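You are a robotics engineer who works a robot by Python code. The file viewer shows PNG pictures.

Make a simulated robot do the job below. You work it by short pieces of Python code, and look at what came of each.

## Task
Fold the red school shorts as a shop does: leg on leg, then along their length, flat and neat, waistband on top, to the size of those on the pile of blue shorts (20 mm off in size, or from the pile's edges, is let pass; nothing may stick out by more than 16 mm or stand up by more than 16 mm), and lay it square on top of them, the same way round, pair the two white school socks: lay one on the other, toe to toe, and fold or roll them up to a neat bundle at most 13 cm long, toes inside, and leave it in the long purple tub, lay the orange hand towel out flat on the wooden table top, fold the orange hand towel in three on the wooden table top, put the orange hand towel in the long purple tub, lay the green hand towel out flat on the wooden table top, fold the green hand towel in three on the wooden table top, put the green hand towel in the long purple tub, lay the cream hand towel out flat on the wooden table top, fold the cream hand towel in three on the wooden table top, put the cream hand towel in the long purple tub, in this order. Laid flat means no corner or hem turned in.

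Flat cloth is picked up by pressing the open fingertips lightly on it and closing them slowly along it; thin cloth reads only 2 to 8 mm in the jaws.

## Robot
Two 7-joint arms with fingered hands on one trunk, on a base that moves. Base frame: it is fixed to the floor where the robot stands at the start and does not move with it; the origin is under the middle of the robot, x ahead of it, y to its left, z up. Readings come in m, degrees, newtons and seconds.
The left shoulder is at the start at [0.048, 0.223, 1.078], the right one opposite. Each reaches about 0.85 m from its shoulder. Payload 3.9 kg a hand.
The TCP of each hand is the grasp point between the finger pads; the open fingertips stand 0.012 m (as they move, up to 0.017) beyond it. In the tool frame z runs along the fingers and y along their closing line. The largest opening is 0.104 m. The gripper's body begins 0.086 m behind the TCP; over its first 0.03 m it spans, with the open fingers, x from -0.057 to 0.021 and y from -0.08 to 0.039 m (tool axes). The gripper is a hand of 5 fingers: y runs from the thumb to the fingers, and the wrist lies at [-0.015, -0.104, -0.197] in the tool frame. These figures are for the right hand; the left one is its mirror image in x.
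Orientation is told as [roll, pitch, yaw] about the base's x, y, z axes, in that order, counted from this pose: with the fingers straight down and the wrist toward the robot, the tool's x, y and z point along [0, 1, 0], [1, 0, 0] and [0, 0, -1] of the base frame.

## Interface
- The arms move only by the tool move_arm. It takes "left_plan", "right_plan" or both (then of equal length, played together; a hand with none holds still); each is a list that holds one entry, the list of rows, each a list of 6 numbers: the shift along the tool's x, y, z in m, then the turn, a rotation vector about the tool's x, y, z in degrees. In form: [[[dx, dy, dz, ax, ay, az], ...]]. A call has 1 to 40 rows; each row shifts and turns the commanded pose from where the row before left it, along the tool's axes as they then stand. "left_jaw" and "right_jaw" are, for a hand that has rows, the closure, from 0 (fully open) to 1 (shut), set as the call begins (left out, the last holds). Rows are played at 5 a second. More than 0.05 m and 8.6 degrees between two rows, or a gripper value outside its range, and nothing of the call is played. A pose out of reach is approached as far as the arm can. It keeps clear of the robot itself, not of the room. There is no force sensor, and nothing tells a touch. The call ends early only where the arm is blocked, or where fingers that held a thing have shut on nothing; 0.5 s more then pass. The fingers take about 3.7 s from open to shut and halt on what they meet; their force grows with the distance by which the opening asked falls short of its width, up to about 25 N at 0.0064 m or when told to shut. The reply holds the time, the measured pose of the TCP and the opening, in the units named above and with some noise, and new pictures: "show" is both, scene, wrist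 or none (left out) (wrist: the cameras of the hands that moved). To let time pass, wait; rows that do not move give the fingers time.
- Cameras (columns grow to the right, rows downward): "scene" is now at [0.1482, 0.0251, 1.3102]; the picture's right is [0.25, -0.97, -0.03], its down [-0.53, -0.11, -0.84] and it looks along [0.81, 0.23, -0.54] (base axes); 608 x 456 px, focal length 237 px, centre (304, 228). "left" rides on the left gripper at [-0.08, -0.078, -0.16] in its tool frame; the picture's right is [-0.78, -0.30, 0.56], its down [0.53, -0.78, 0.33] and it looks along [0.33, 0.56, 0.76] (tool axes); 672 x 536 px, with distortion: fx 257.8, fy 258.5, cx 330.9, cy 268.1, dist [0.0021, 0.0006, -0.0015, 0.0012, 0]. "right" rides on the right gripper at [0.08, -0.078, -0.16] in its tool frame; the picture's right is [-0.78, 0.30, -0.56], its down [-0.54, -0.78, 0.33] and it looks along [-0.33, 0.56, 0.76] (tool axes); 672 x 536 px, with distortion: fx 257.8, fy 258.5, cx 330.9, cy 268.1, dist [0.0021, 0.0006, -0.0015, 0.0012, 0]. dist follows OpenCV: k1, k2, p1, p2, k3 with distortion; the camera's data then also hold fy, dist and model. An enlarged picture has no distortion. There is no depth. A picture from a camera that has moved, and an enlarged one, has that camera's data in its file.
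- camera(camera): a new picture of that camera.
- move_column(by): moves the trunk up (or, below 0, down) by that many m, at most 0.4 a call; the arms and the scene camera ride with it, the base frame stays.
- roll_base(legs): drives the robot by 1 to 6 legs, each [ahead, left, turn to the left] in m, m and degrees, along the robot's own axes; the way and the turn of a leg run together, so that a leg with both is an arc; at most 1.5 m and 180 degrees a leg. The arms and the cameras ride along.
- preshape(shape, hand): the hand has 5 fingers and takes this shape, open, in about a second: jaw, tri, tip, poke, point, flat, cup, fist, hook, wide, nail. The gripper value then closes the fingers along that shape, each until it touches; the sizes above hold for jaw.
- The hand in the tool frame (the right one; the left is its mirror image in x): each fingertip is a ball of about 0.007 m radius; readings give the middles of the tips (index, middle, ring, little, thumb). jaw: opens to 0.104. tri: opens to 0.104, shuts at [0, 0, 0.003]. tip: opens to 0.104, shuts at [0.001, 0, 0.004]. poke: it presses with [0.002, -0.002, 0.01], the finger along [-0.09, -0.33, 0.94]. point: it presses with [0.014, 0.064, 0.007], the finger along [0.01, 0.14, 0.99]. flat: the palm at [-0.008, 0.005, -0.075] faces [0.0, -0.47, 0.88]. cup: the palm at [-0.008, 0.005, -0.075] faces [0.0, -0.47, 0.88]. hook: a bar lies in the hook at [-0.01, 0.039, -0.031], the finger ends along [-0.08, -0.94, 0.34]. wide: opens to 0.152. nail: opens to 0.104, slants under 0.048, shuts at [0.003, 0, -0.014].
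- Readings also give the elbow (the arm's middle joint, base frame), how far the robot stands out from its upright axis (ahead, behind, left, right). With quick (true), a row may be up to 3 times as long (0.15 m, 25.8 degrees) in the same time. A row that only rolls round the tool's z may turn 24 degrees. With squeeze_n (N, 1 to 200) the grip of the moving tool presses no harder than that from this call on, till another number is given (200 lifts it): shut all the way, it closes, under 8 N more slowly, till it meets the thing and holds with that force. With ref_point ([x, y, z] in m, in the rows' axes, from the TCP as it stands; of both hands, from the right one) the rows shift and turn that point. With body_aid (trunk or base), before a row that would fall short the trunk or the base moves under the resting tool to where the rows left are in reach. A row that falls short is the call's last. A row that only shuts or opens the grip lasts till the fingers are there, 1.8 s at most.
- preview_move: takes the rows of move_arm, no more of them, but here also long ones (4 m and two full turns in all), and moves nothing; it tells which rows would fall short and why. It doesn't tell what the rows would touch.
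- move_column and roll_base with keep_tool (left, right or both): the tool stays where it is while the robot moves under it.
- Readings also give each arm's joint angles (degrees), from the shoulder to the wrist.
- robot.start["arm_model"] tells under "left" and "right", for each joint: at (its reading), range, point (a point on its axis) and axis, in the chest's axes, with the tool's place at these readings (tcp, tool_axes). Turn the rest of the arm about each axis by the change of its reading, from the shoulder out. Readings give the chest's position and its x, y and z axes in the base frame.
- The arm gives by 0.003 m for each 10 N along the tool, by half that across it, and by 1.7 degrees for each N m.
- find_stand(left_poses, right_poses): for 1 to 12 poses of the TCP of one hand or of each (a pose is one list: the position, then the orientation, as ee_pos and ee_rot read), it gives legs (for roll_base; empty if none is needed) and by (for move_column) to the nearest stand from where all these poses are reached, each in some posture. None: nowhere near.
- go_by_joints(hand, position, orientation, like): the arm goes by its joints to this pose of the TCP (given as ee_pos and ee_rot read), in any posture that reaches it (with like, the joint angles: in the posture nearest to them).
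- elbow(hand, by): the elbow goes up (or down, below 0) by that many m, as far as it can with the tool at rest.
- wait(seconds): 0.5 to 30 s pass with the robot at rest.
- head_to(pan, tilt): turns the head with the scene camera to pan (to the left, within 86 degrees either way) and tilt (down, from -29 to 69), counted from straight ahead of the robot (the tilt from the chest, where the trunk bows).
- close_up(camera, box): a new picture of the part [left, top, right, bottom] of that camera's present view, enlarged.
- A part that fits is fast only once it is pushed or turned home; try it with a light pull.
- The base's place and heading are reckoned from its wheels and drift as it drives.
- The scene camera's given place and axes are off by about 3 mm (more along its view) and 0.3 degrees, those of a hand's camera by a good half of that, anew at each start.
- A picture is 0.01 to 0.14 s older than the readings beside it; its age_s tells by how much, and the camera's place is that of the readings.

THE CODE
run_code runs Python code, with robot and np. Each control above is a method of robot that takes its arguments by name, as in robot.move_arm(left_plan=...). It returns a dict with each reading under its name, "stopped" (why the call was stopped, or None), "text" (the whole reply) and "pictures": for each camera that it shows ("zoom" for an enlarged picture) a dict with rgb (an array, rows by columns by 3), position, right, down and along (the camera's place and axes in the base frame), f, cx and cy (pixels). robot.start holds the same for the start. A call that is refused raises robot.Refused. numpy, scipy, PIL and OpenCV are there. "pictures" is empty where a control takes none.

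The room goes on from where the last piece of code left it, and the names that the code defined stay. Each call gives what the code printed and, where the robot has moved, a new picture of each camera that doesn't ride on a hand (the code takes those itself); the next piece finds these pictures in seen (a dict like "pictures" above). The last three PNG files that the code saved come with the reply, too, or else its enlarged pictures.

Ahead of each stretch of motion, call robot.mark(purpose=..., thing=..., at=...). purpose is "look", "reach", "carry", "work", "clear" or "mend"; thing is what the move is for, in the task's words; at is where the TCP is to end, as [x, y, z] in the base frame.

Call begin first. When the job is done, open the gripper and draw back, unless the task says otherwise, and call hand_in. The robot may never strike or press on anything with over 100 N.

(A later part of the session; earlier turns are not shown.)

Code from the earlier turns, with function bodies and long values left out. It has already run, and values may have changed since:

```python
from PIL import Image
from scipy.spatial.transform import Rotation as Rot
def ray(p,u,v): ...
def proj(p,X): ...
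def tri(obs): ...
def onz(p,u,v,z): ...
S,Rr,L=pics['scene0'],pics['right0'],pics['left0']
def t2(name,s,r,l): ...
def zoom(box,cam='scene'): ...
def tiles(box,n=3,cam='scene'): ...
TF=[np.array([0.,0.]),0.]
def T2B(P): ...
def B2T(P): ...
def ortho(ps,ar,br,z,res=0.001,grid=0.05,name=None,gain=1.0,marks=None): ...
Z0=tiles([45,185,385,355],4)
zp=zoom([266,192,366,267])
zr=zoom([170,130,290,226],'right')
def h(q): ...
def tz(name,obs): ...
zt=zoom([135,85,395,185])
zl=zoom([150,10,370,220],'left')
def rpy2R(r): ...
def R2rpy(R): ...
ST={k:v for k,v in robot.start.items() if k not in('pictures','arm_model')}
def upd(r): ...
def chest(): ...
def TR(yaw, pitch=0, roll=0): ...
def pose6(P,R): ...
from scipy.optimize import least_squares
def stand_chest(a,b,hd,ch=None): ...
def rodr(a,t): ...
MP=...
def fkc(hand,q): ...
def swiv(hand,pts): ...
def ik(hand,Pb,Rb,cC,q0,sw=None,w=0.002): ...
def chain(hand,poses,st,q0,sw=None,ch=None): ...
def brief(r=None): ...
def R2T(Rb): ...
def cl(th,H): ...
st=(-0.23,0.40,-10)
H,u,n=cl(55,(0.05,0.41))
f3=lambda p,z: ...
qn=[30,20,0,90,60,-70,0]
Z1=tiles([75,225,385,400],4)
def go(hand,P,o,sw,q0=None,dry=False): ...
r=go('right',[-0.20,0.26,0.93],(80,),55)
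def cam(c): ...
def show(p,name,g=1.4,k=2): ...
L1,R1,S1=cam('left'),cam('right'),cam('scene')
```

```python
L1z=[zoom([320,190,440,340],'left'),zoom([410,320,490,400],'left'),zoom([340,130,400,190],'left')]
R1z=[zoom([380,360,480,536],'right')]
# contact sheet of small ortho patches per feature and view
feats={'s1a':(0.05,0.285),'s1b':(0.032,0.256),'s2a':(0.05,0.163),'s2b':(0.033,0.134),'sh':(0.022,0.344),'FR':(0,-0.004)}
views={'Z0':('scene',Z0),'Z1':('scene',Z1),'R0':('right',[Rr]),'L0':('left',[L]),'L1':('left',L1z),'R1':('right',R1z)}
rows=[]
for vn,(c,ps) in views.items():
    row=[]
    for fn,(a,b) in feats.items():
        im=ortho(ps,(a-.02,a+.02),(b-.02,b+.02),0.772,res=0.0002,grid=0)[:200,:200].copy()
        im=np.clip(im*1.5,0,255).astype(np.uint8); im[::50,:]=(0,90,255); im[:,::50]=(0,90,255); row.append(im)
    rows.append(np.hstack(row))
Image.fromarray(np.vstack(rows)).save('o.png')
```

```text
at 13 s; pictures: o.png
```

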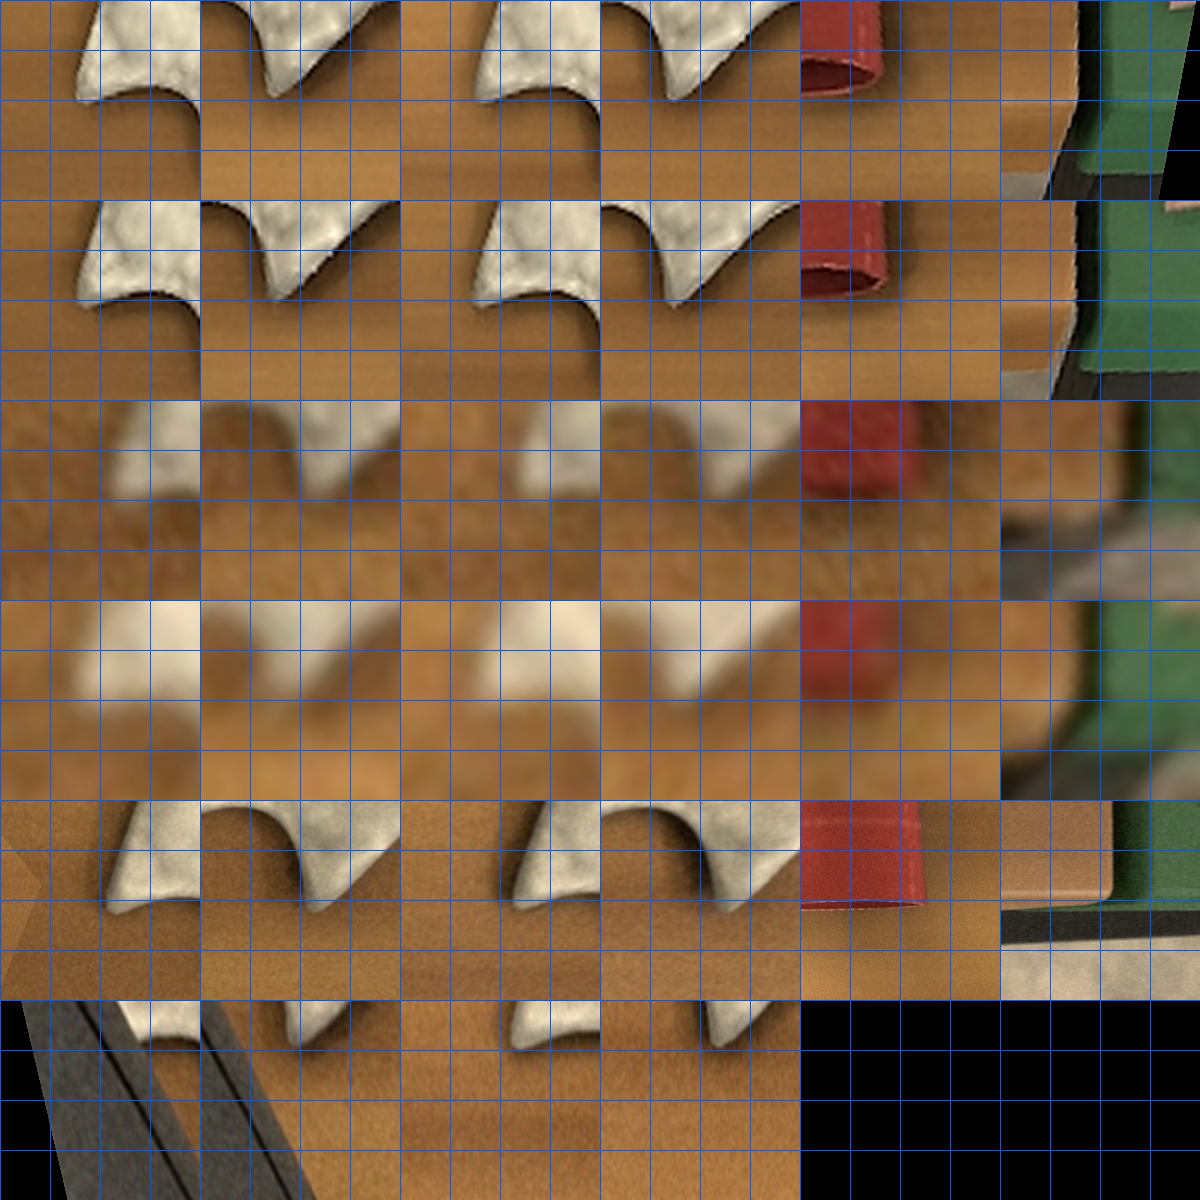

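```python
rd={'Z0':dict(s1a=(79,99),s1b=(75,96),s2a=(78,99),s2b=(72,100),sh=(83,80),FR=(79,98)),
'Z1':dict(s1a=(79,105),s1b=(77,101),s2a=(76,106),s2b=(73,106),sh=(87,83),FR=(77,102)),
'R0':dict(s1a=(112,99),s1b=(118,97),s2a=(122,97),s2b=(118,100),sh=(117,90)),
'L0':dict(s1a=(80,110),s1b=(80,110),s2a=(82,110),s2b=(80,112)),
'L1':dict(s1a=(108,112),s1b=(113,112),s2a=(114,108),s2b=(123,110),sh=(123,103),FR=(112,100)),
'R1':dict(s1b=(98,47),s2a=(114,48),s2b=(118,47))}
OBS=[]  # (cam, pic, world ray dir, feature, sigma rad)
for vn,d in rd.items():
    c,ps=views[vn]; p=ps[0]
    for fn,(x,y) in d.items():
        a,b=feats[fn]; X=T2B([a+.02-y*.0002,b+.02-x*.0002,0.772]); v=X-p['position']
        OBS.append((c,p,v/np.linalg.norm(v),fn,0.002 if vn in('R0','L0') else 0.0012))
def addo(fn,lst,sg):
    for c,p,q in lst: OBS.append((c,p,ray(p,*h(q))[1],fn,sg))
for fn,a_,b_ in [('p1',(245,607),(208,615)),('p2',(214,653),(151,637)),('p3',(297,357),(429,239)),('p4',(488,258),(737,197)),('p5',(530,246),(802,196)),('p6',(947,597),(1026,981))]:
    addo(fn,[('scene',zp,a_),('right',zr,b_)],0.001)
addo('oBR',[('scene',zt,(1052,611)),('left',zl,(1189,474)),('right',Rr,(644,293))],0.002)
addo('oTR',[('scene',zt,(1094,305)),('left',zl,(1006,124))],0.002)
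addo('oTL',[('scene',zt,(765,313)),('left',zl,(724,469))],0.002)
addo('gBR',[('scene',zt,(713,617)),('left',zl,(907,786)),('right',Rr,(459,162))],0.002)
addo('gTR',[('scene',zt,(713,315)),('left',zl,(680,521))],0.002)
addo('cTR',[('scene',zt,(358,323)),('left',zl,(410,851))],0.002)
addo('gTL',[('scene',zt,(401,325)),('left',zl,(443,811))],0.002)
addo('oBR',[('left',L1,(117,506))],0.003)
cams=['scene','left','right']; fns=sorted({o[3] for o in OBS})
def M(p): return np.array([p['right'],p['down'],p['along']]).T
X0=[]
for fn in fns:
    A=np.zeros((3,3));b=np.zeros(3)
    for c,p,d,f_,sg in OBS:
        if f_==fn: Q=np.eye(3)-np.outer(d,d);A+=Q;b+=Q@p['position']
    X0.append(np.linalg.solve(A,b))
def res(x):
    e=[]
    for i,c in enumerate(cams):
        k=1 if c=='scene' else .57
        e+=list(x[6*i:6*i+3]/(np.radians(.3)*k))+list(x[6*i+3:6*i+6]/(np.array([.003,.003,.005])*k))
    for c,p,d,f_,sg in OBS:
        i=cams.index(c); Mm=M(p); o=p['position']+Mm@x[6*i+3:6*i+6]; dd=Mm@Rot.from_rotvec(x[6*i:6*i+3]).apply(Mm.T@d)
        j=fns.index(f_); v=x[18+3*j:21+3*j]-o; e+=list((v/np.linalg.norm(v)-dd/np.linalg.norm(dd))/sg)
    return np.array(e)
sol=least_squares(res,np.r_[np.zeros(18),np.ravel(X0)],loss='soft_l1',f_scale=2); x=sol.x
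print('rms',np.sqrt(np.mean(sol.fun[18:]**2)))
CAL={c:x[6*i:6*i+6].copy() for i,c in enumerate(cams)}
for c in cams: print(c,np.degrees(CAL[c][:3]),CAL[c][3:])
for j,fn in enumerate(fns): print(fn,B2T(x[18+3*j:21+3*j]))
```

```text
rms 0.26981293254757316
scene [ 0.1435  0.0348 -0.1799] [ 0.0024 -0.     -0.0024]
left [ 0.2245  0.1607 -0.0596] [-0.0011 -0.0004 -0.0009]
right [-0.0511 -0.4346 -0.1683] [-0.0011 -0.0002  0.0033]
FR [-0.002  -0.0028  0.7779]
cTR [0.5424 0.5251 1.2334]
gBR [0.5447 0.2761 1.0096]
gTL [0.5465 0.4933 1.2314]
gTR [0.5535 0.2631 1.2314]
oBR [0.5361 0.0038 1.0191]
oTL [0.5498 0.2246 1.2322]
oTR [ 0.5539 -0.0081  1.232 ]
p1 [0.3604 0.2676 0.7976]
p2 [0.3576 0.278  0.7818]
p3 [0.4992 0.2702 0.8028]
p4 [0.5757 0.2112 0.8003]
p5 [0.5963 0.1972 0.7943]
p6 [0.3761 0.0554 0.7976]
s1a [0.0454 0.2842 0.7792]
s1b [0.0274 0.2554 0.7805]
s2a [0.0458 0.1632 0.7795]
s2b [0.028  0.135  0.7816]
sh [0.0191 0.3399 0.7832]
at 13 s; pictures: none, as the robot has not moved
```

```python
def fix(p,c):
    if p.get('_fixed'): return p
    p=dict(p); Mm=M(p); x=CAL[c]; p['_raw']=(p['position'].copy(),Mm.copy()); p['_cam']=c
    p['position']=p['position']+Mm@x[3:]; M2=Mm@Rot.from_rotvec(x[:3]).as_matrix()
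    p['right'],p['down'],p['along']=M2.T; p['_fixed']=True; return p
def cam(c): return fix(robot.camera(camera=c)['pictures'][c],c)
def zoom(box,cam='scene'): return fix(robot.close_up(camera=cam,box=[int(round(b)) for b in box])['pictures']['zoom'],cam)
ZT=0.778
ortho([fix(p,'scene') for p in Z1],(-0.05,0.70),(-0.08,0.90),ZT,res=0.0008,name='ref.png',gain=1.3)
def drive(a,b,hd,**k):
    x,y,h0=ST['robot x, y, heading']; d=T2B([a,b])-np.array([x,y]); dh=hd+TF[1]-h0
    # a leg with a turn is an arc: invert the arc
    t=np.radians(dh); c_,s_=np.cos(np.radians(h0)),np.sin(np.radians(h0)); dl=np.array([c_*d[0]+s_*d[1],-s_*d[0]+c_*d[1]])
    if abs(t)>1e-3:
        V=np.array([[np.sin(t),-(1-np.cos(t))],[1-np.cos(t),np.sin(t)]])/t; dl=np.linalg.solve(V,dl)
    print('leg',dl,dh)
    r=robot.roll_base(legs=[[float(dl[0]),float(dl[1]),float(dh)]],**k); brief(r); return r
robot.mark(purpose='reach',thing='red school shorts',at=list(T2B([0.35,0.59,0.79])))
r=drive(-0.23,0.40,-9.8); print(r['text'][-300:])
L2,R2,S2=cam('left'),cam('right'),cam('scene')
ortho(L2,(-0.05,0.70),(-0.08,0.90),ZT,res=0.0008,name='a.png',gain=1.3)
ortho(R2,(-0.05,0.70),(-0.08,0.90),ZT,res=0.0008,name='b.png',gain=1.3);
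```

```text
leg [0.2043 0.3162] -1.0547118733938987e-15
stopped: None t 15.8
l P [0.3095 0.5962 0.9302] ypr [-84.4   0.2  -0.1] w 0.1037 q [  42   28   -7   78   66 -102  -62] elb [0.038 0.739 1.008]
r P [0.0501 0.541  0.9304] ypr [80.5 -0.  -0.1] w 0.1037 q [ 56   1 -75 107  54 -74   6] elb [0.01  0.149 1.03 ]
base [-0.2374  0.4024] -9.2 chest [-0.2611  0.4086  1.2155] pitch 0.9 out [0.58, 0.35, 0.44, 0.28] [-0.33, 0.062]
88, 0.108, 1.03]
trunk travel left (down, up): [-0.33, 0.062]
robot x, y, heading: [0.2018, 0.3162, 0.4]
stands out: [0.58, 0.35, 0.44, 0.28]
chest position: [0.1774, 0.3183, 1.2155]
chest axes: [[0.9998, 0.009, -0.0164], [-0.009, 1.0, -0.0017], [0.0164, 0.0019, 0.9999]]
head pan, tilt: [14.9, 25.4]
at 16 s; pictures: scene, ref.png, a.png, b.png
```

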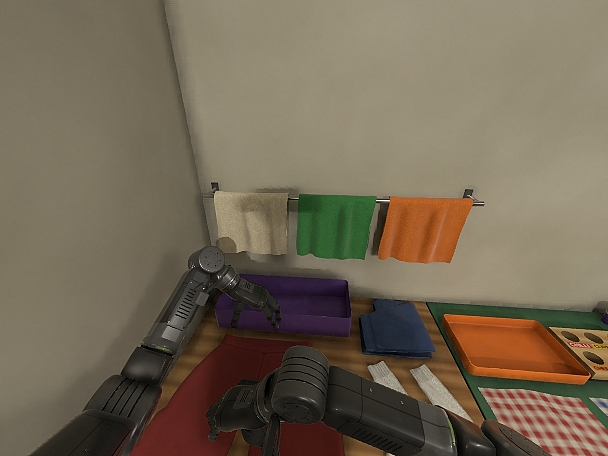

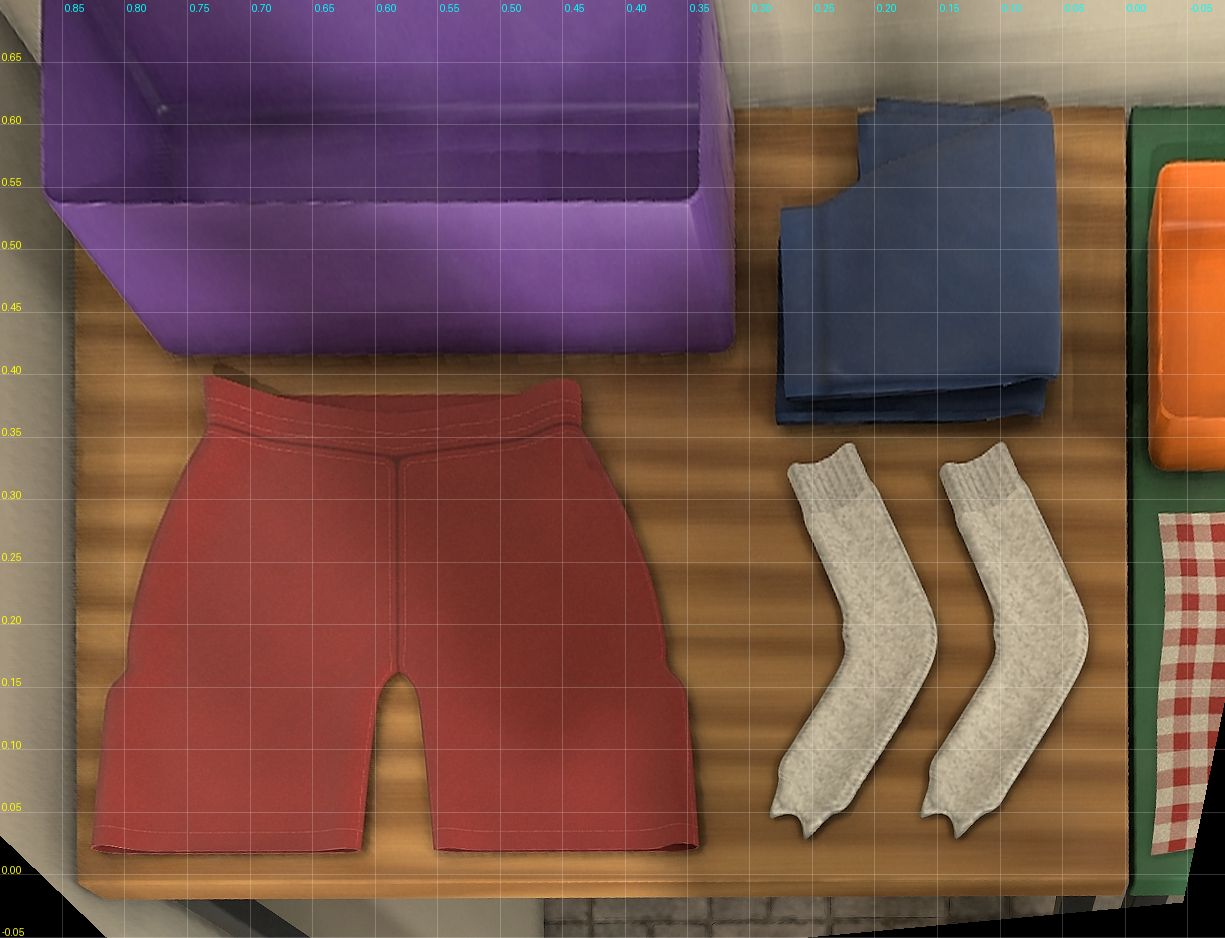

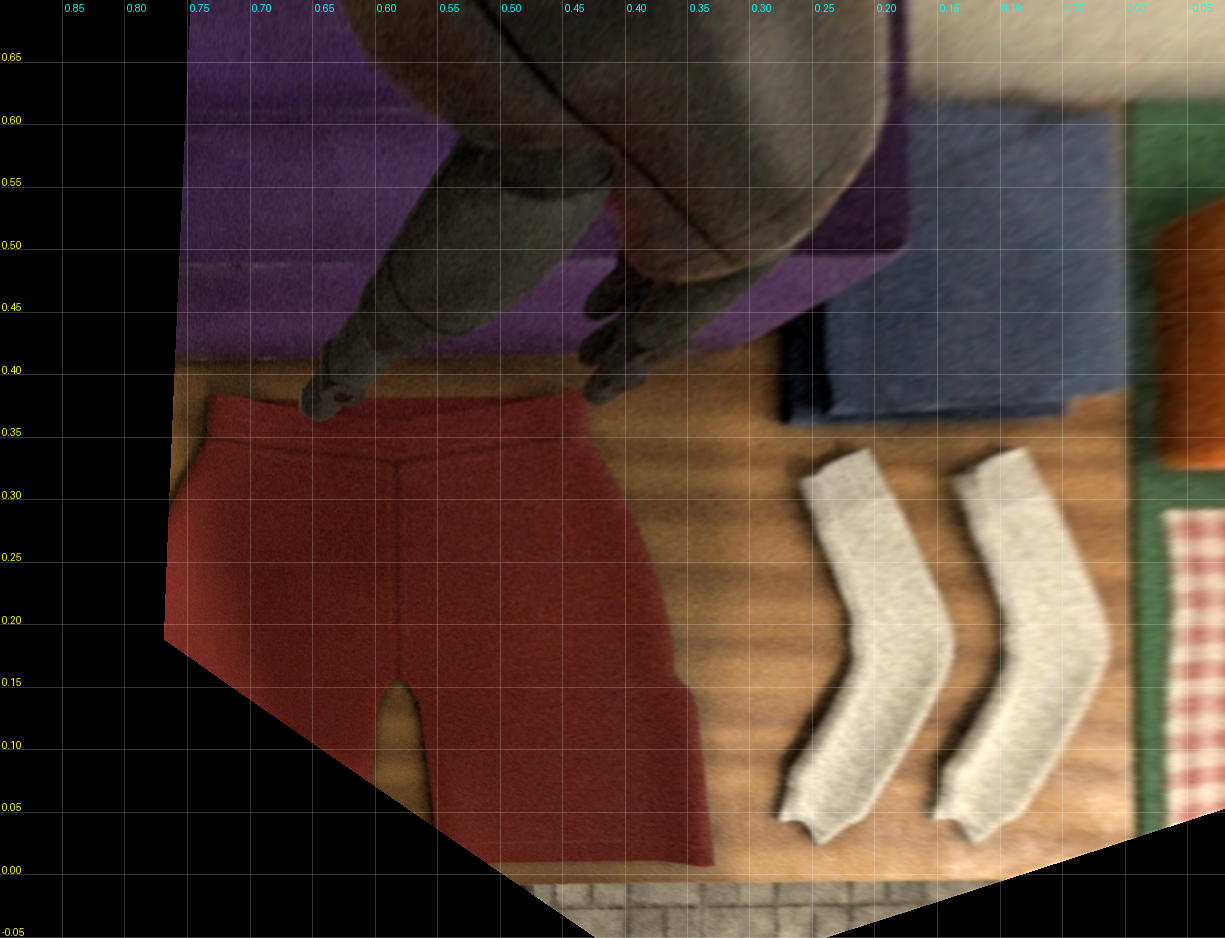

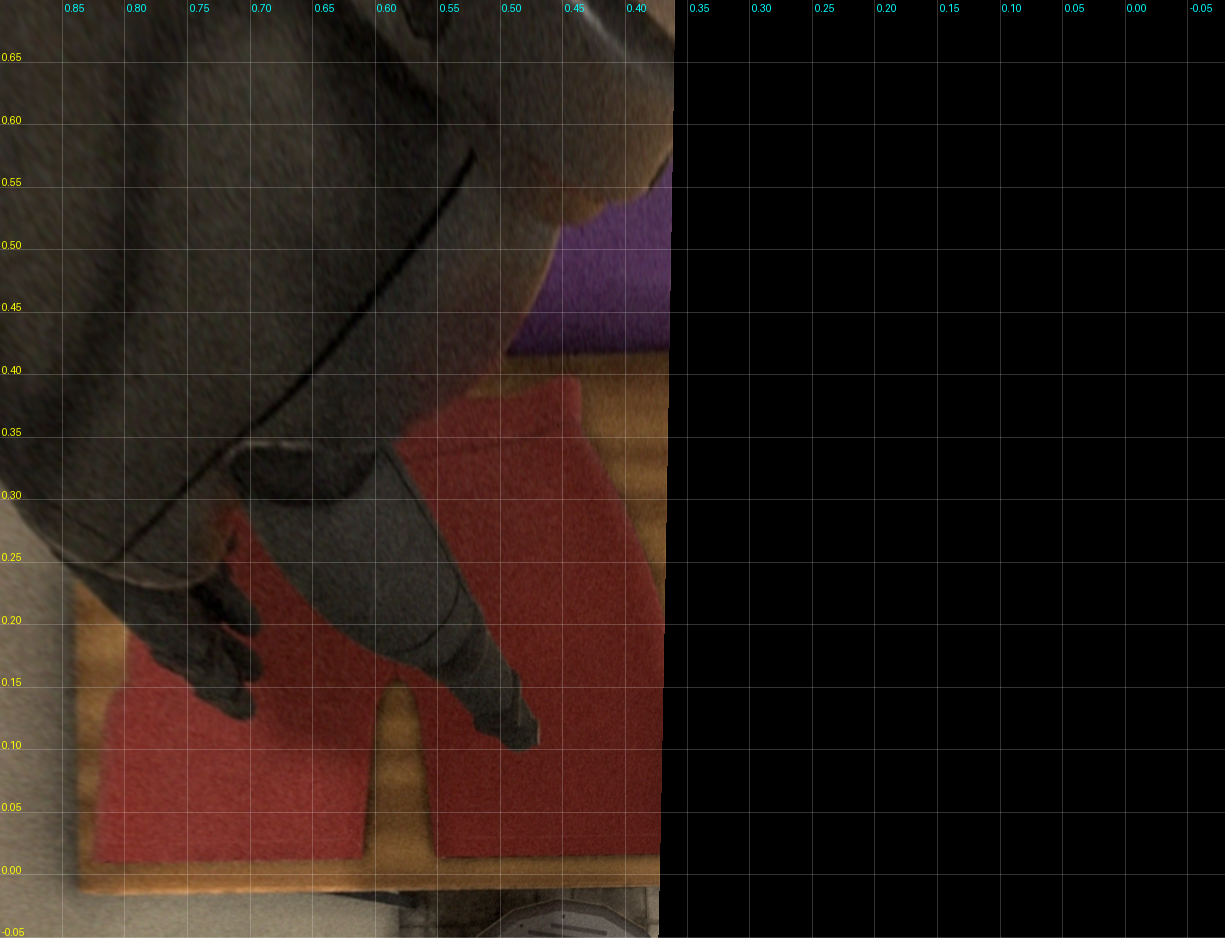

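```python
from scipy.spatial.transform import Slerp
from scipy.interpolate import PchipInterpolator, CubicSpline
CMD={}
def meas(h_): return np.array(ST[h_+'_ee_pos'],float),rpy2R(ST[h_+'_ee_rot'])
def sync(hs=('left','right')):
    for h_ in hs: CMD[h_]=meas(h_)
def cur(h_): return B2T(CMD[h_][0]),R2T(CMD[h_][1])
def traj(h_,wps,n,ts=None,ease=True,lin=False):
    """wps: list of (P table, (yaw,pitch,roll) or None); returns n poses in base frame"""
    P0,o0=cur(h_); Ps=[P0]; Os=[o0]
    for P,o in wps:
        Ps.append(np.array(P,float))
        o=Os[-1].copy() if o is None else np.array(list(o)+[0]*(3-len(o)),float)
        o[0]=Os[-1][0]+(o[0]-Os[-1][0]+180)%360-180; Os.append(o)
    Ps=np.array(Ps);Os=np.array(Os)
    if ts is None:
        d=np.maximum(np.linalg.norm(np.diff(Ps,axis=0),axis=1),np.linalg.norm(np.diff(Os,axis=0),axis=1)*0.003)+1e-6
        ts=np.r_[0,np.cumsum(d)]/d.sum()
    else: ts=np.r_[0,ts]
    s=np.arange(1,n+1)/n
    if ease: s=0.45*s+0.55*(0.5-0.5*np.cos(np.pi*s))
    if lin:
        Pi=np.array([np.interp(s,ts,Ps[:,k]) for k in range(3)]).T; Oi=np.array([np.interp(s,ts,Os[:,k]) for k in range(3)]).T
    else: Pi=PchipInterpolator(ts,Ps)(s); Oi=PchipInterpolator(ts,Os)(s)
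    return [(T2B(p),TR(*o)) for p,o in zip(Pi,Oi)]
def rows_of(h_,tr):
    p,R=CMD[h_]; out=[]
    for p2,R2_ in tr:
        out.append([float(v) for v in np.r_[R.T@(p2-p),np.degrees(Rot.from_matrix(R.T@R2_).as_rotvec())]]); p,R=p2,R2_
    return out
def simq(h_,tr,every=4):
    q=np.array(ST[h_+'_joint angles'],float); cC=chest(); s0=swiv(h_,fkc(h_,q)[2]); rg=MP[h_][3]
    for i,(p,R) in enumerate(tr):
        q,e,er,pts,s_=ik(h_,p,R,cC,q,None)
        if i%every==every-1 or i==len(tr)-1: print(' ',h_[0],i,np.round(q).astype(int),'e %.3f'%e,'elb',np.round(pts[3],2),'wr',np.round(pts[5],2))
LOG=[]
def play(Lt=None,Rt=None,lj=None,rj=None,dry=False,check=True,quiet=False,**k):
    a={}
    for h_,tr in(('left',Lt),('right',Rt)):
        if tr is not None:
            rw=rows_of(h_,tr); a[h_+'_plan']=[rw]; rw=np.array(rw)
            ms,mr=np.linalg.norm(rw[:,:3],axis=1).max(),np.linalg.norm(rw[:,3:],axis=1).max()
            if dry or ms>0.05 or mr>8.6: print(h_,'max step %.3f m %.1f deg'%(ms,mr))
    if check or dry:
        t=robot.preview_move(**a)['text']; ok='fall short' not in t
        if dry or not ok: print('\n'.join(l for l in t.split('\n') if 'fingertips' not in l))
        if dry:
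            for h_,tr in(('left',Lt),('right',Rt)):
                if tr is not None: simq(h_,tr)
            return
        if not ok: raise RuntimeError('preview short')
    if lj is not None: a['left_jaw']=float(lj)
    if rj is not None: a['right_jaw']=float(rj)
    r=robot.move_arm(**a,**k); upd(r)
    for h_,tr in(('left',Lt),('right',Rt)):
        if tr is not None: CMD[h_]=tr[-1]
    LOG.append({k_:v for k_,v in r.items() if k_ not in('pictures','text')})
    if r['stopped']: print('STOPPED',r['stopped'],r['text'][:400])
    if not quiet:
        print('t',r['t'])
        for h_,tr in(('left',Lt),('right',Rt)):
            if tr is not None: hs(h_)
    return r
def tips(h_):
    p,R=meas(h_); return B2T(p+np.array(ST[h_+'_fingertips'])@R.T)
def hs(h_):
    p,R=meas(h_); print(h_[0],'P',B2T(p),'dev mm',np.round((B2T(p)-B2T(CMD[h_][0]))*1000,1),'ypr',np.round(R2T(R),1),'w',ST[h_+'_width'],'tipz',np.round((tips(h_)[:,2]-0.007)*1000,1),'q',np.round(ST[h_+'_joint angles']).astype(int),'elb',np.round(B2T(ST[h_+'_elbow']),2))
def cw(w): return float(np.clip(1-w/0.104,0,1))
robot.mark(purpose='look',thing='red school shorts',at=list(T2B([0.338,0.582,0.82])))
upd(robot.head_to(pan=5,tilt=52)); sync()
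robot.mark(purpose='reach',thing='red school shorts',at=list(T2B([0.338,0.582,0.80])))
play(traj('left',[([0.338,0.582,0.82],(-90,))],8),traj('right',[([0.035,0.5805,0.82],(90,))],8),lj=cw(0.06),rj=cw(0.085))
print(ST['left_fingertips'],ST['right_fingertips'])
L3,R3=cam('left'),cam('right'); show(L3,'a.png',1.8);show(R3,'b.png',1.8)
```

```text
t 19.2
l P [0.338  0.5821 0.8196] dev mm [ 0.   0.1 -0.4] ypr [-90.   -0.2  -0.3] w 0.0598 tipz [808.2 808.7 812.2 824.9 809. ] q [ 44  23 -13  54  62 -91 -82] elb [0.05 0.71 1.01]
r P [0.0351 0.5806 0.8203] dev mm [0.1 0.1 0.3] ypr [90.1 -0.2  0.1] w 0.0842 tipz [809.1 808.6 813.4 826.9 810. ] q [ 51  -3 -87  91  55 -58  -9] elb [-0.01  0.18  1.01]
[[-0.0062, 0.0374, 0.0043], [0.0111, 0.0373, 0.0037], [0.027, 0.0375, 0.0001], [0.0418, 0.0391, -0.0127], [0.0004, -0.0379, 0.0037]] [[0.006, 0.0488, 0.004], [-0.0106, 0.0496, 0.0045], [-0.0267, 0.0495, -0.0003], [-0.0417, 0.0469, -0.0138], [0.0001, -0.0505, 0.0035]]
at 19 s; pictures: scene, a.png, b.png
```

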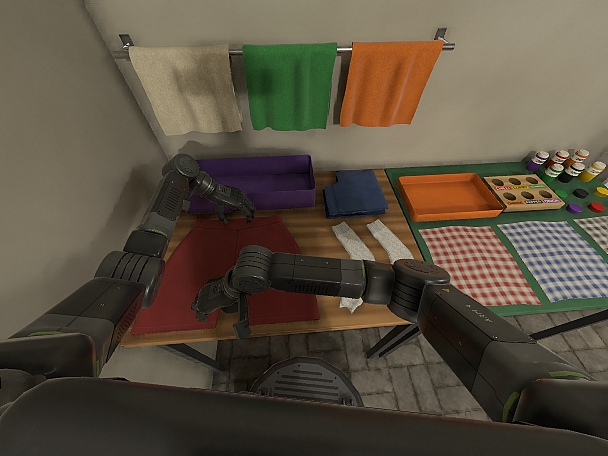

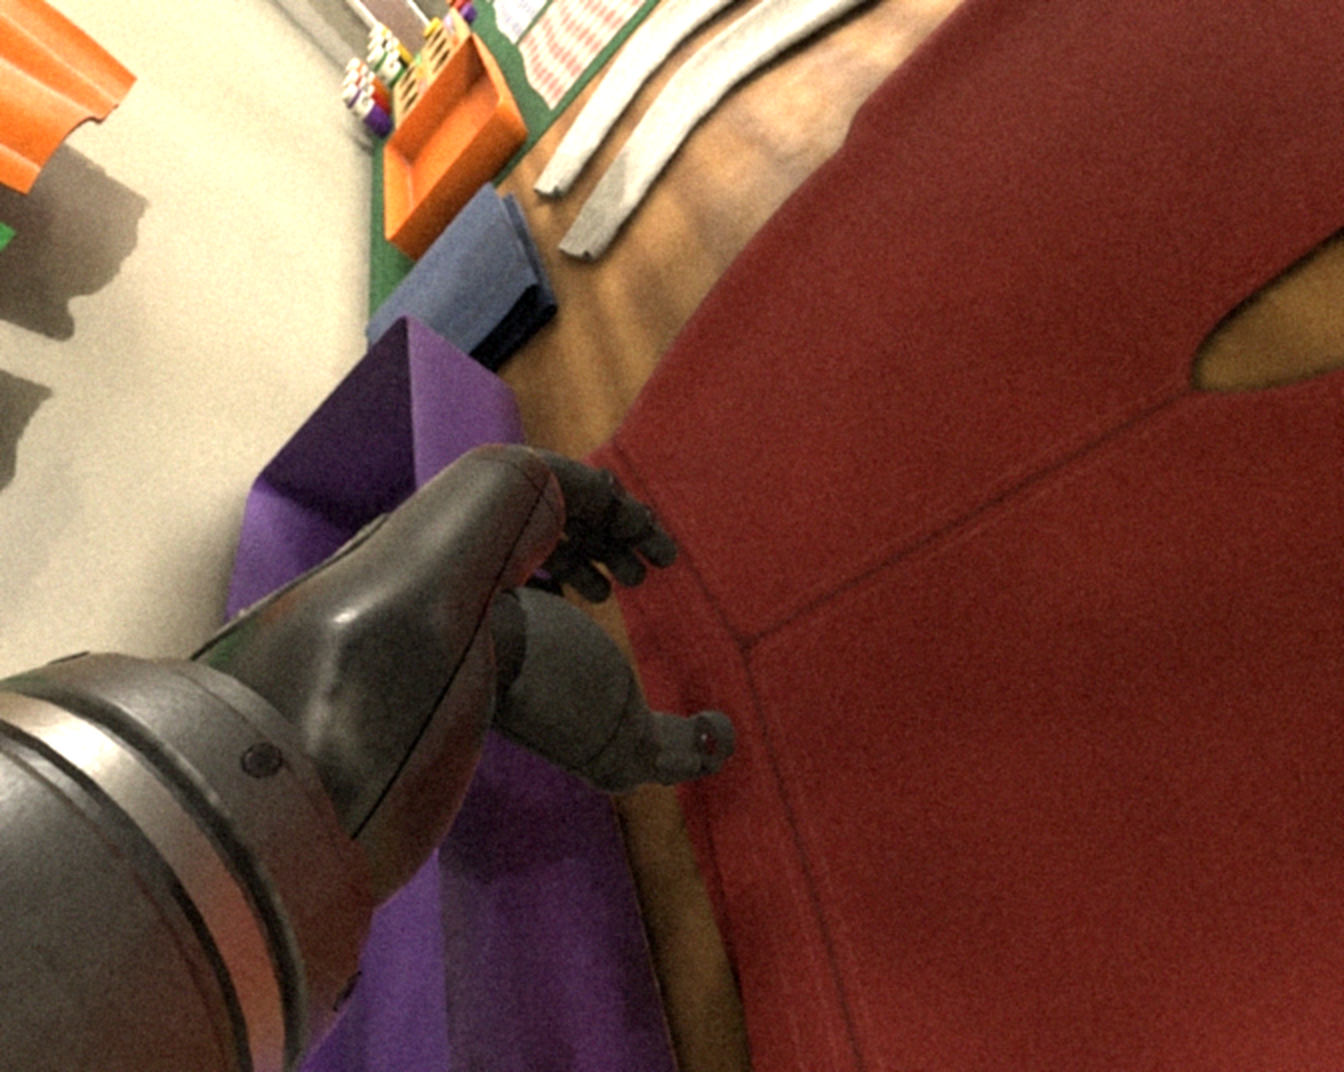

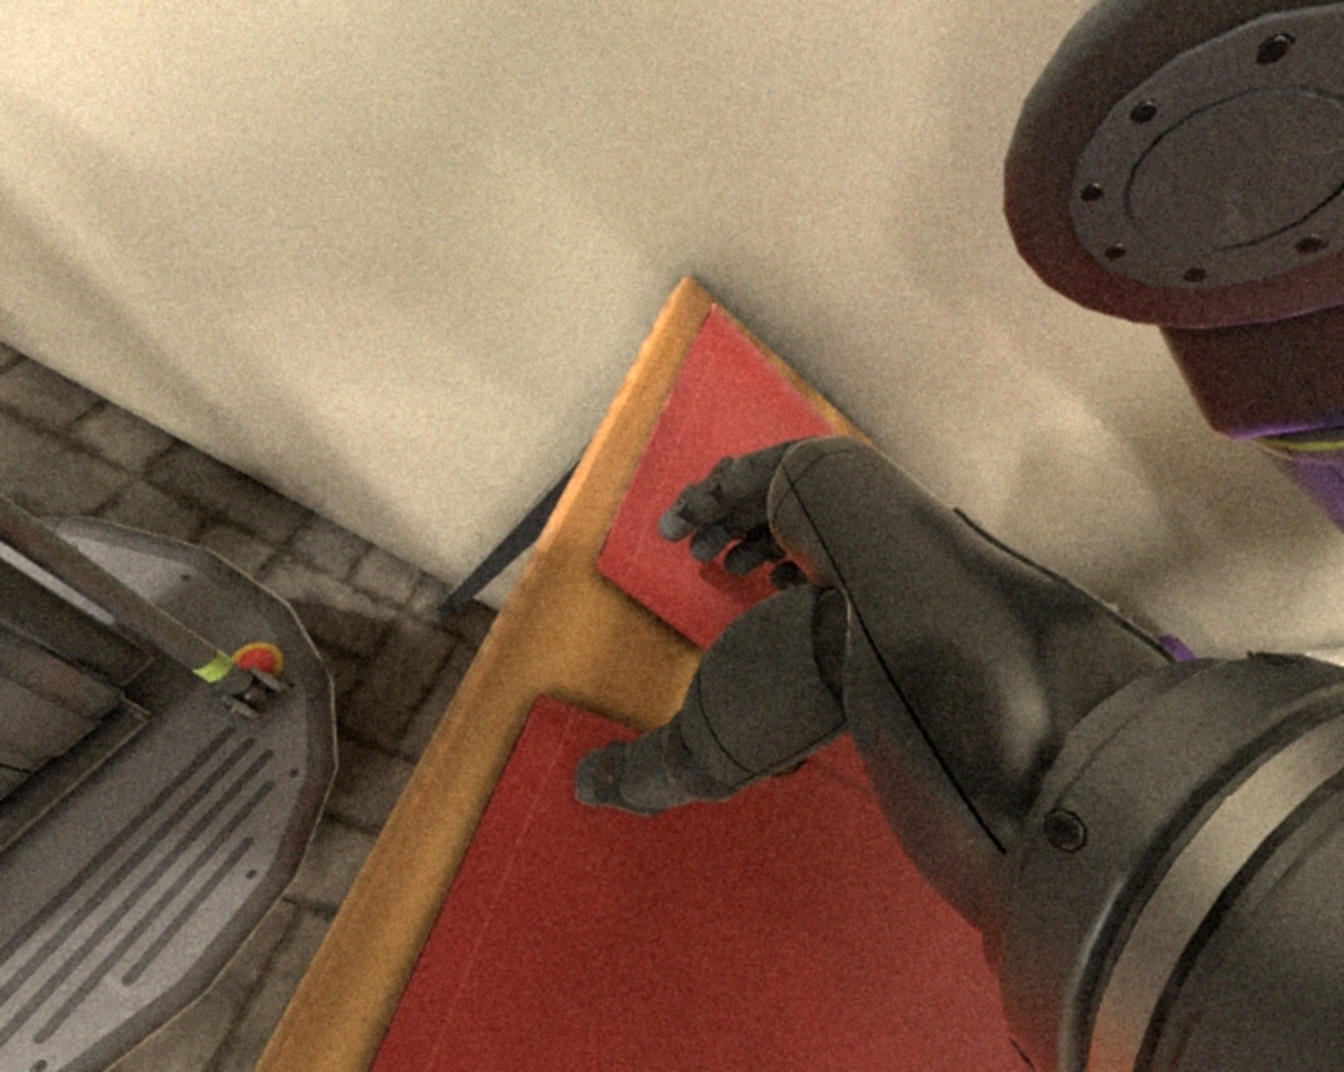

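```python
def sheet(views,feats,z,half=0.02,res=0.0002,g=2.0,name='o.png'):
    n=int(round(2*half/res)); rows=[]
    for ps in views:
        row=[]
        for (a,b) in feats:
            im=ortho(ps,(a-half,a+half),(b-half,b+half),z,res=res,grid=0)[:n,:n].copy()
            im=np.clip(im*g,0,255).astype(np.uint8); im[::n//4,:]=(0,90,255); im[:,::n//4]=(0,90,255); row.append(im)
        rows.append(np.hstack(row))
    Image.fromarray(np.vstack(rows)).save(name)
def zat(c,P,half=40):
    p=cam(c); u,v=proj(p,T2B(P))[0]; W,H=(608,456) if c=='scene' else (672,536); hw=half; hh=half*H/W
    u=np.clip(u,hw,W-hw); v=np.clip(v,hh,H-hh)
    return zoom([u-hw,v-hh,u+hw,v+hh],c)
fe=[(0.33,0.582),(0.157,0.582),(0.014,0.609),(0.015,0.552),(-0.01,0.838)]
S3=tiles([110,200,420,345],4)
sheet([[L2],[L3],[R2],[R3],S3],fe,0.780)
print(L2['position'],L3['position'])
print([B2T(p['position']) for p in(L2,L3,R2,R3,S3[0])])
```

```text
[0.6114 0.6539 1.0921] [0.6482 0.6527 0.9822]
[array([0.2228, 0.6671, 1.0921]), array([0.2588, 0.6597, 0.9822]), array([-0.0418,  0.4792,  1.0877]), array([-0.0447,  0.5048,  0.9783]), array([-0.1644,  0.3976,  1.4203])]
at 19 s; pictures: o.png
```

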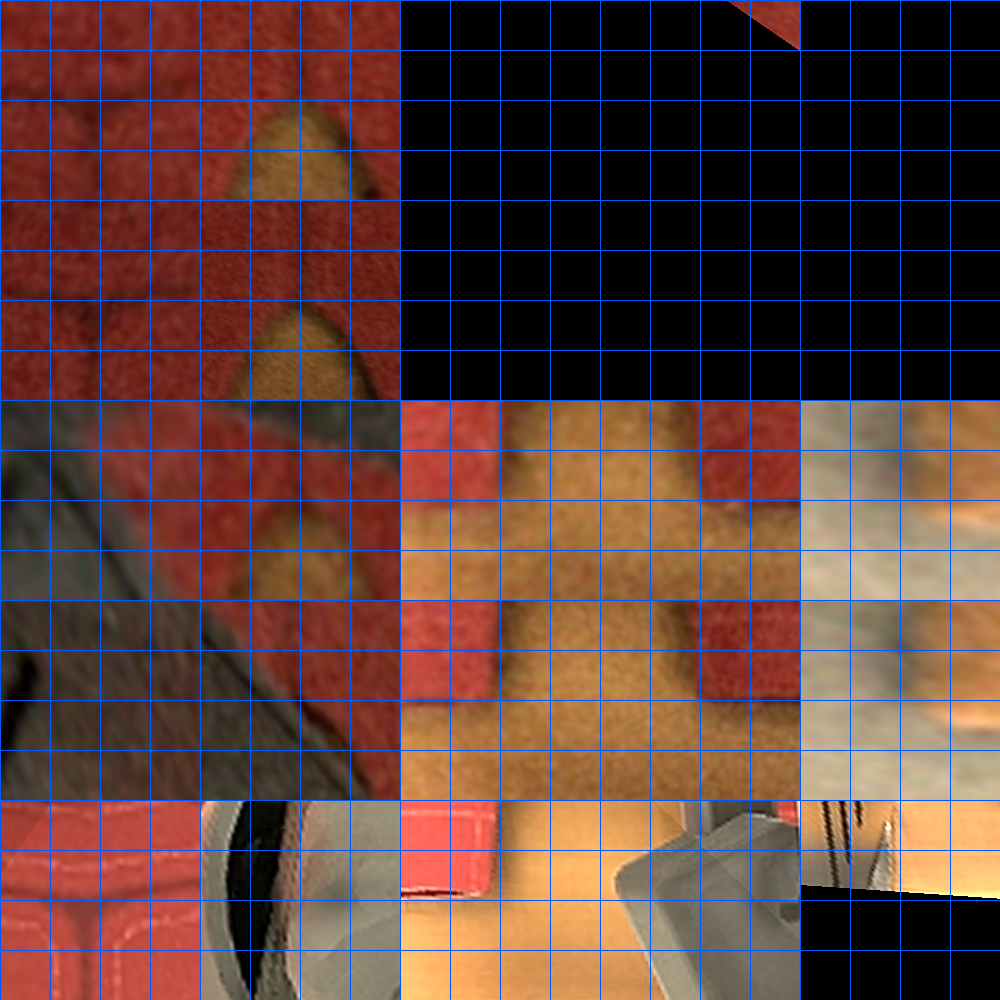

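```python
play(traj('left',[([0.338,0.583,0.791],None)],5),traj('right',[([0.035,0.5815,0.791],None)],5))
print(ST['left_fingertips'],ST['right_fingertips'])
play(traj('left',[([0.338,0.583,0.788],None)],1),traj('right',[([0.035,0.5815,0.788],None)],1))
print(ST['left_fingertips'],ST['right_fingertips'])
```

```text
t 20.7
l P [0.3382 0.5826 0.7935] dev mm [ 0.2 -0.4  2.5] ypr [-90.    0.1  -0.1] w 0.06 tipz [782.3 782.8 786.4 799.2 782.7] q [ 44  22 -13  50  62 -88 -86] elb [0.05 0.7  1.  ]
r P [0.0349 0.5818 0.7925] dev mm [-0.1  0.3  1.5] ypr [90. -0.  0.] w 0.0837 tipz [781.5 781.  785.8 799.3 782.2] q [ 48  -3 -89  88  54 -55 -11] elb [-0.01  0.18  1.  ]
[[-0.0062, 0.0374, 0.0043], [0.0111, 0.0373, 0.0037], [0.027, 0.0375, 0.0001], [0.0418, 0.0391, -0.0127], [0.0004, -0.0379, 0.0037]] [[0.006, 0.0488, 0.004], [-0.0109, 0.0486, 0.0045], [-0.0267, 0.0495, -0.0003], [-0.0417, 0.0469, -0.0138], [0.0009, -0.0503, 0.0033]]
t 21.4
l P [0.3384 0.5824 0.7931] dev mm [ 0.4 -0.6  5.1] ypr [-90.    0.2   0.1] w 0.0598 tipz [781.9 782.5 786.2 799.  782.3] q [ 44  22 -13  49  62 -88 -86] elb [0.05 0.7  1.  ]
r P [0.0341 0.5821 0.7917] dev mm [-0.9  0.6  3.7] ypr [89.9  0.3 -0.2] w 0.0849 tipz [780.9 782.4 785.4 798.9 781.1] q [ 48  -3 -89  88  54 -55 -12] elb [-0.02  0.18  1.  ]
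[[-0.0062, 0.0374, 0.0043], [0.0111, 0.0373, 0.0037], [0.027, 0.0375, 0.0001], [0.0418, 0.0391, -0.0127], [0.0004, -0.0379, 0.0037]] [[0.006, 0.0488, 0.004], [-0.0119, 0.0494, 0.0026], [-0.0267, 0.0495, -0.0003], [-0.0417, 0.0469, -0.0138], [0.0009, -0.0503, 0.0033]]
at 21 s; pictures: scene
```

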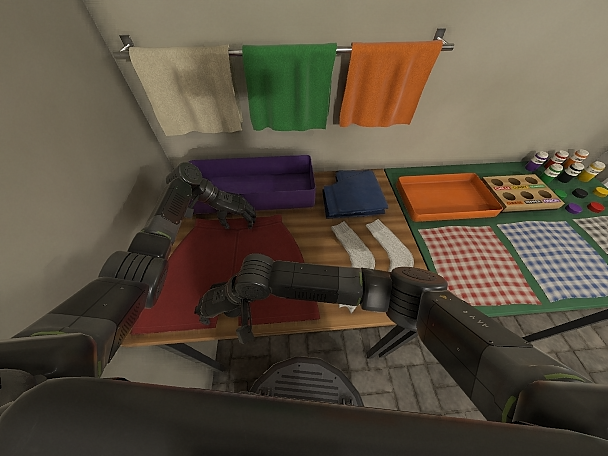

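```python
robot.mark(purpose='work',thing='red school shorts',at=list(T2B([0.338,0.583,0.792])))
def hold(h_,n): return [CMD[h_]]*n
def pad(tr,n): return tr+[tr[-1]]*(n-len(tr))
play(pad(traj('left',[([0.338,0.583,0.7915],None)],1),9),pad(traj('right',[([0.035,0.5815,0.7908],None)],1),9),lj=cw(0.025),rj=cw(0.035))
def look(hs_=('left','right'),g=2.0,half=70):
    ims=[]
    for c in hs_:
        z=zat(c,B2T(meas(c)[0]),half); ims.append(np.clip(z['rgb']*g,0,255).astype(np.uint8))
    Image.fromarray(np.hstack(ims)).save('a.png')
look()
```

```text
t 23.8
l P [0.3382 0.5826 0.7932] dev mm [ 0.2 -0.4  1.7] ypr [-90.   -0.   -0.1] w 0.0143 tipz [782.8 782.  785.2 798.3 784.5] q [ 44  22 -14  50  62 -88 -86] elb [0.05 0.7  1.  ]
r P [0.0348 0.5813 0.7924] dev mm [-0.2 -0.2  1.6] ypr [90.   0.1  0. ] w 0.012 tipz [781.9 781.2 784.3 797.4 783. ] q [ 48  -3 -89  88  54 -55 -12] elb [-0.01  0.18  1.  ]
at 24 s; pictures: scene, a.png
```

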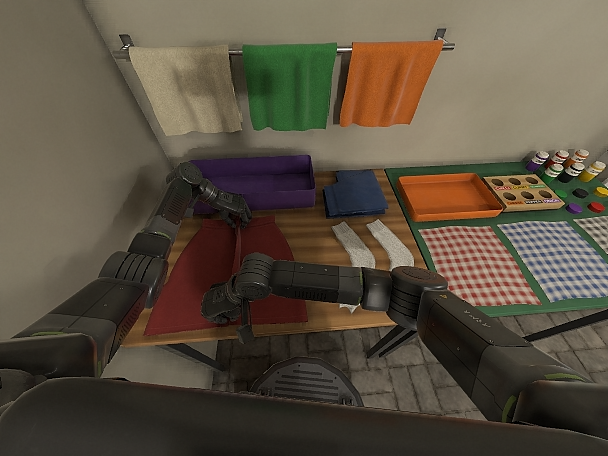

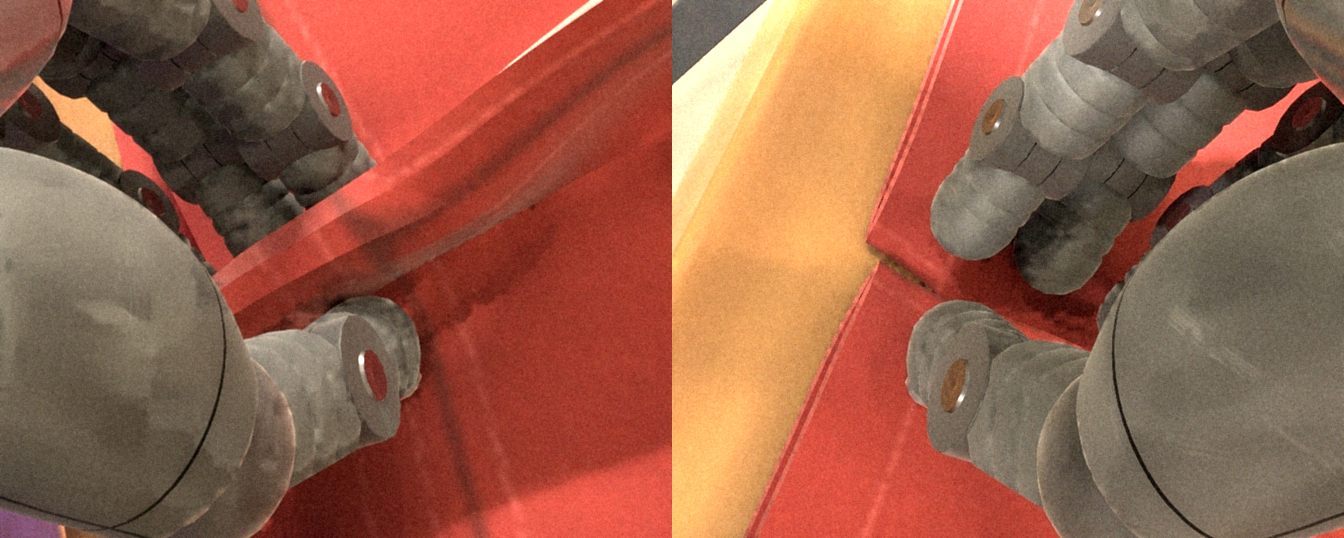

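```python
print(ST['left_fingertips'],ST['right_fingertips']); print(tips('right'))
L4,R4=cam('left'),cam('right')
show(zat('right',B2T(meas('right')[0]),110),'a.png',1.8,1.6)
show(zat('left',[0.27,0.58,0.79],170),'b.png',1.8,1.6)
ortho(tiles([130,200,330,345],4),(-0.05,0.45),(0.28,0.88),0.782,res=0.0006,name='o.png',gain=1.5);
```

```text
[[-0.0062, 0.0112, 0.0034], [0.0107, 0.0142, 0.0042], [0.028, 0.0085, 0.001], [0.043, 0.0102, -0.0122], [0.0005, -0.0125, 0.0017]] [[0.006, 0.0063, 0.0035], [-0.0102, 0.0101, 0.0042], [-0.0268, 0.0047, 0.0011], [-0.0424, 0.0065, -0.012], [0.0011, -0.0139, 0.0024]]
[[0.0288 0.5876 0.7889]
 [0.045  0.5914 0.7882]
 [0.0616 0.586  0.7913]
 [0.0772 0.5878 0.8044]
 [0.0337 0.5674 0.79  ]]
at 24 s; pictures: a.png, b.png, o.png
```

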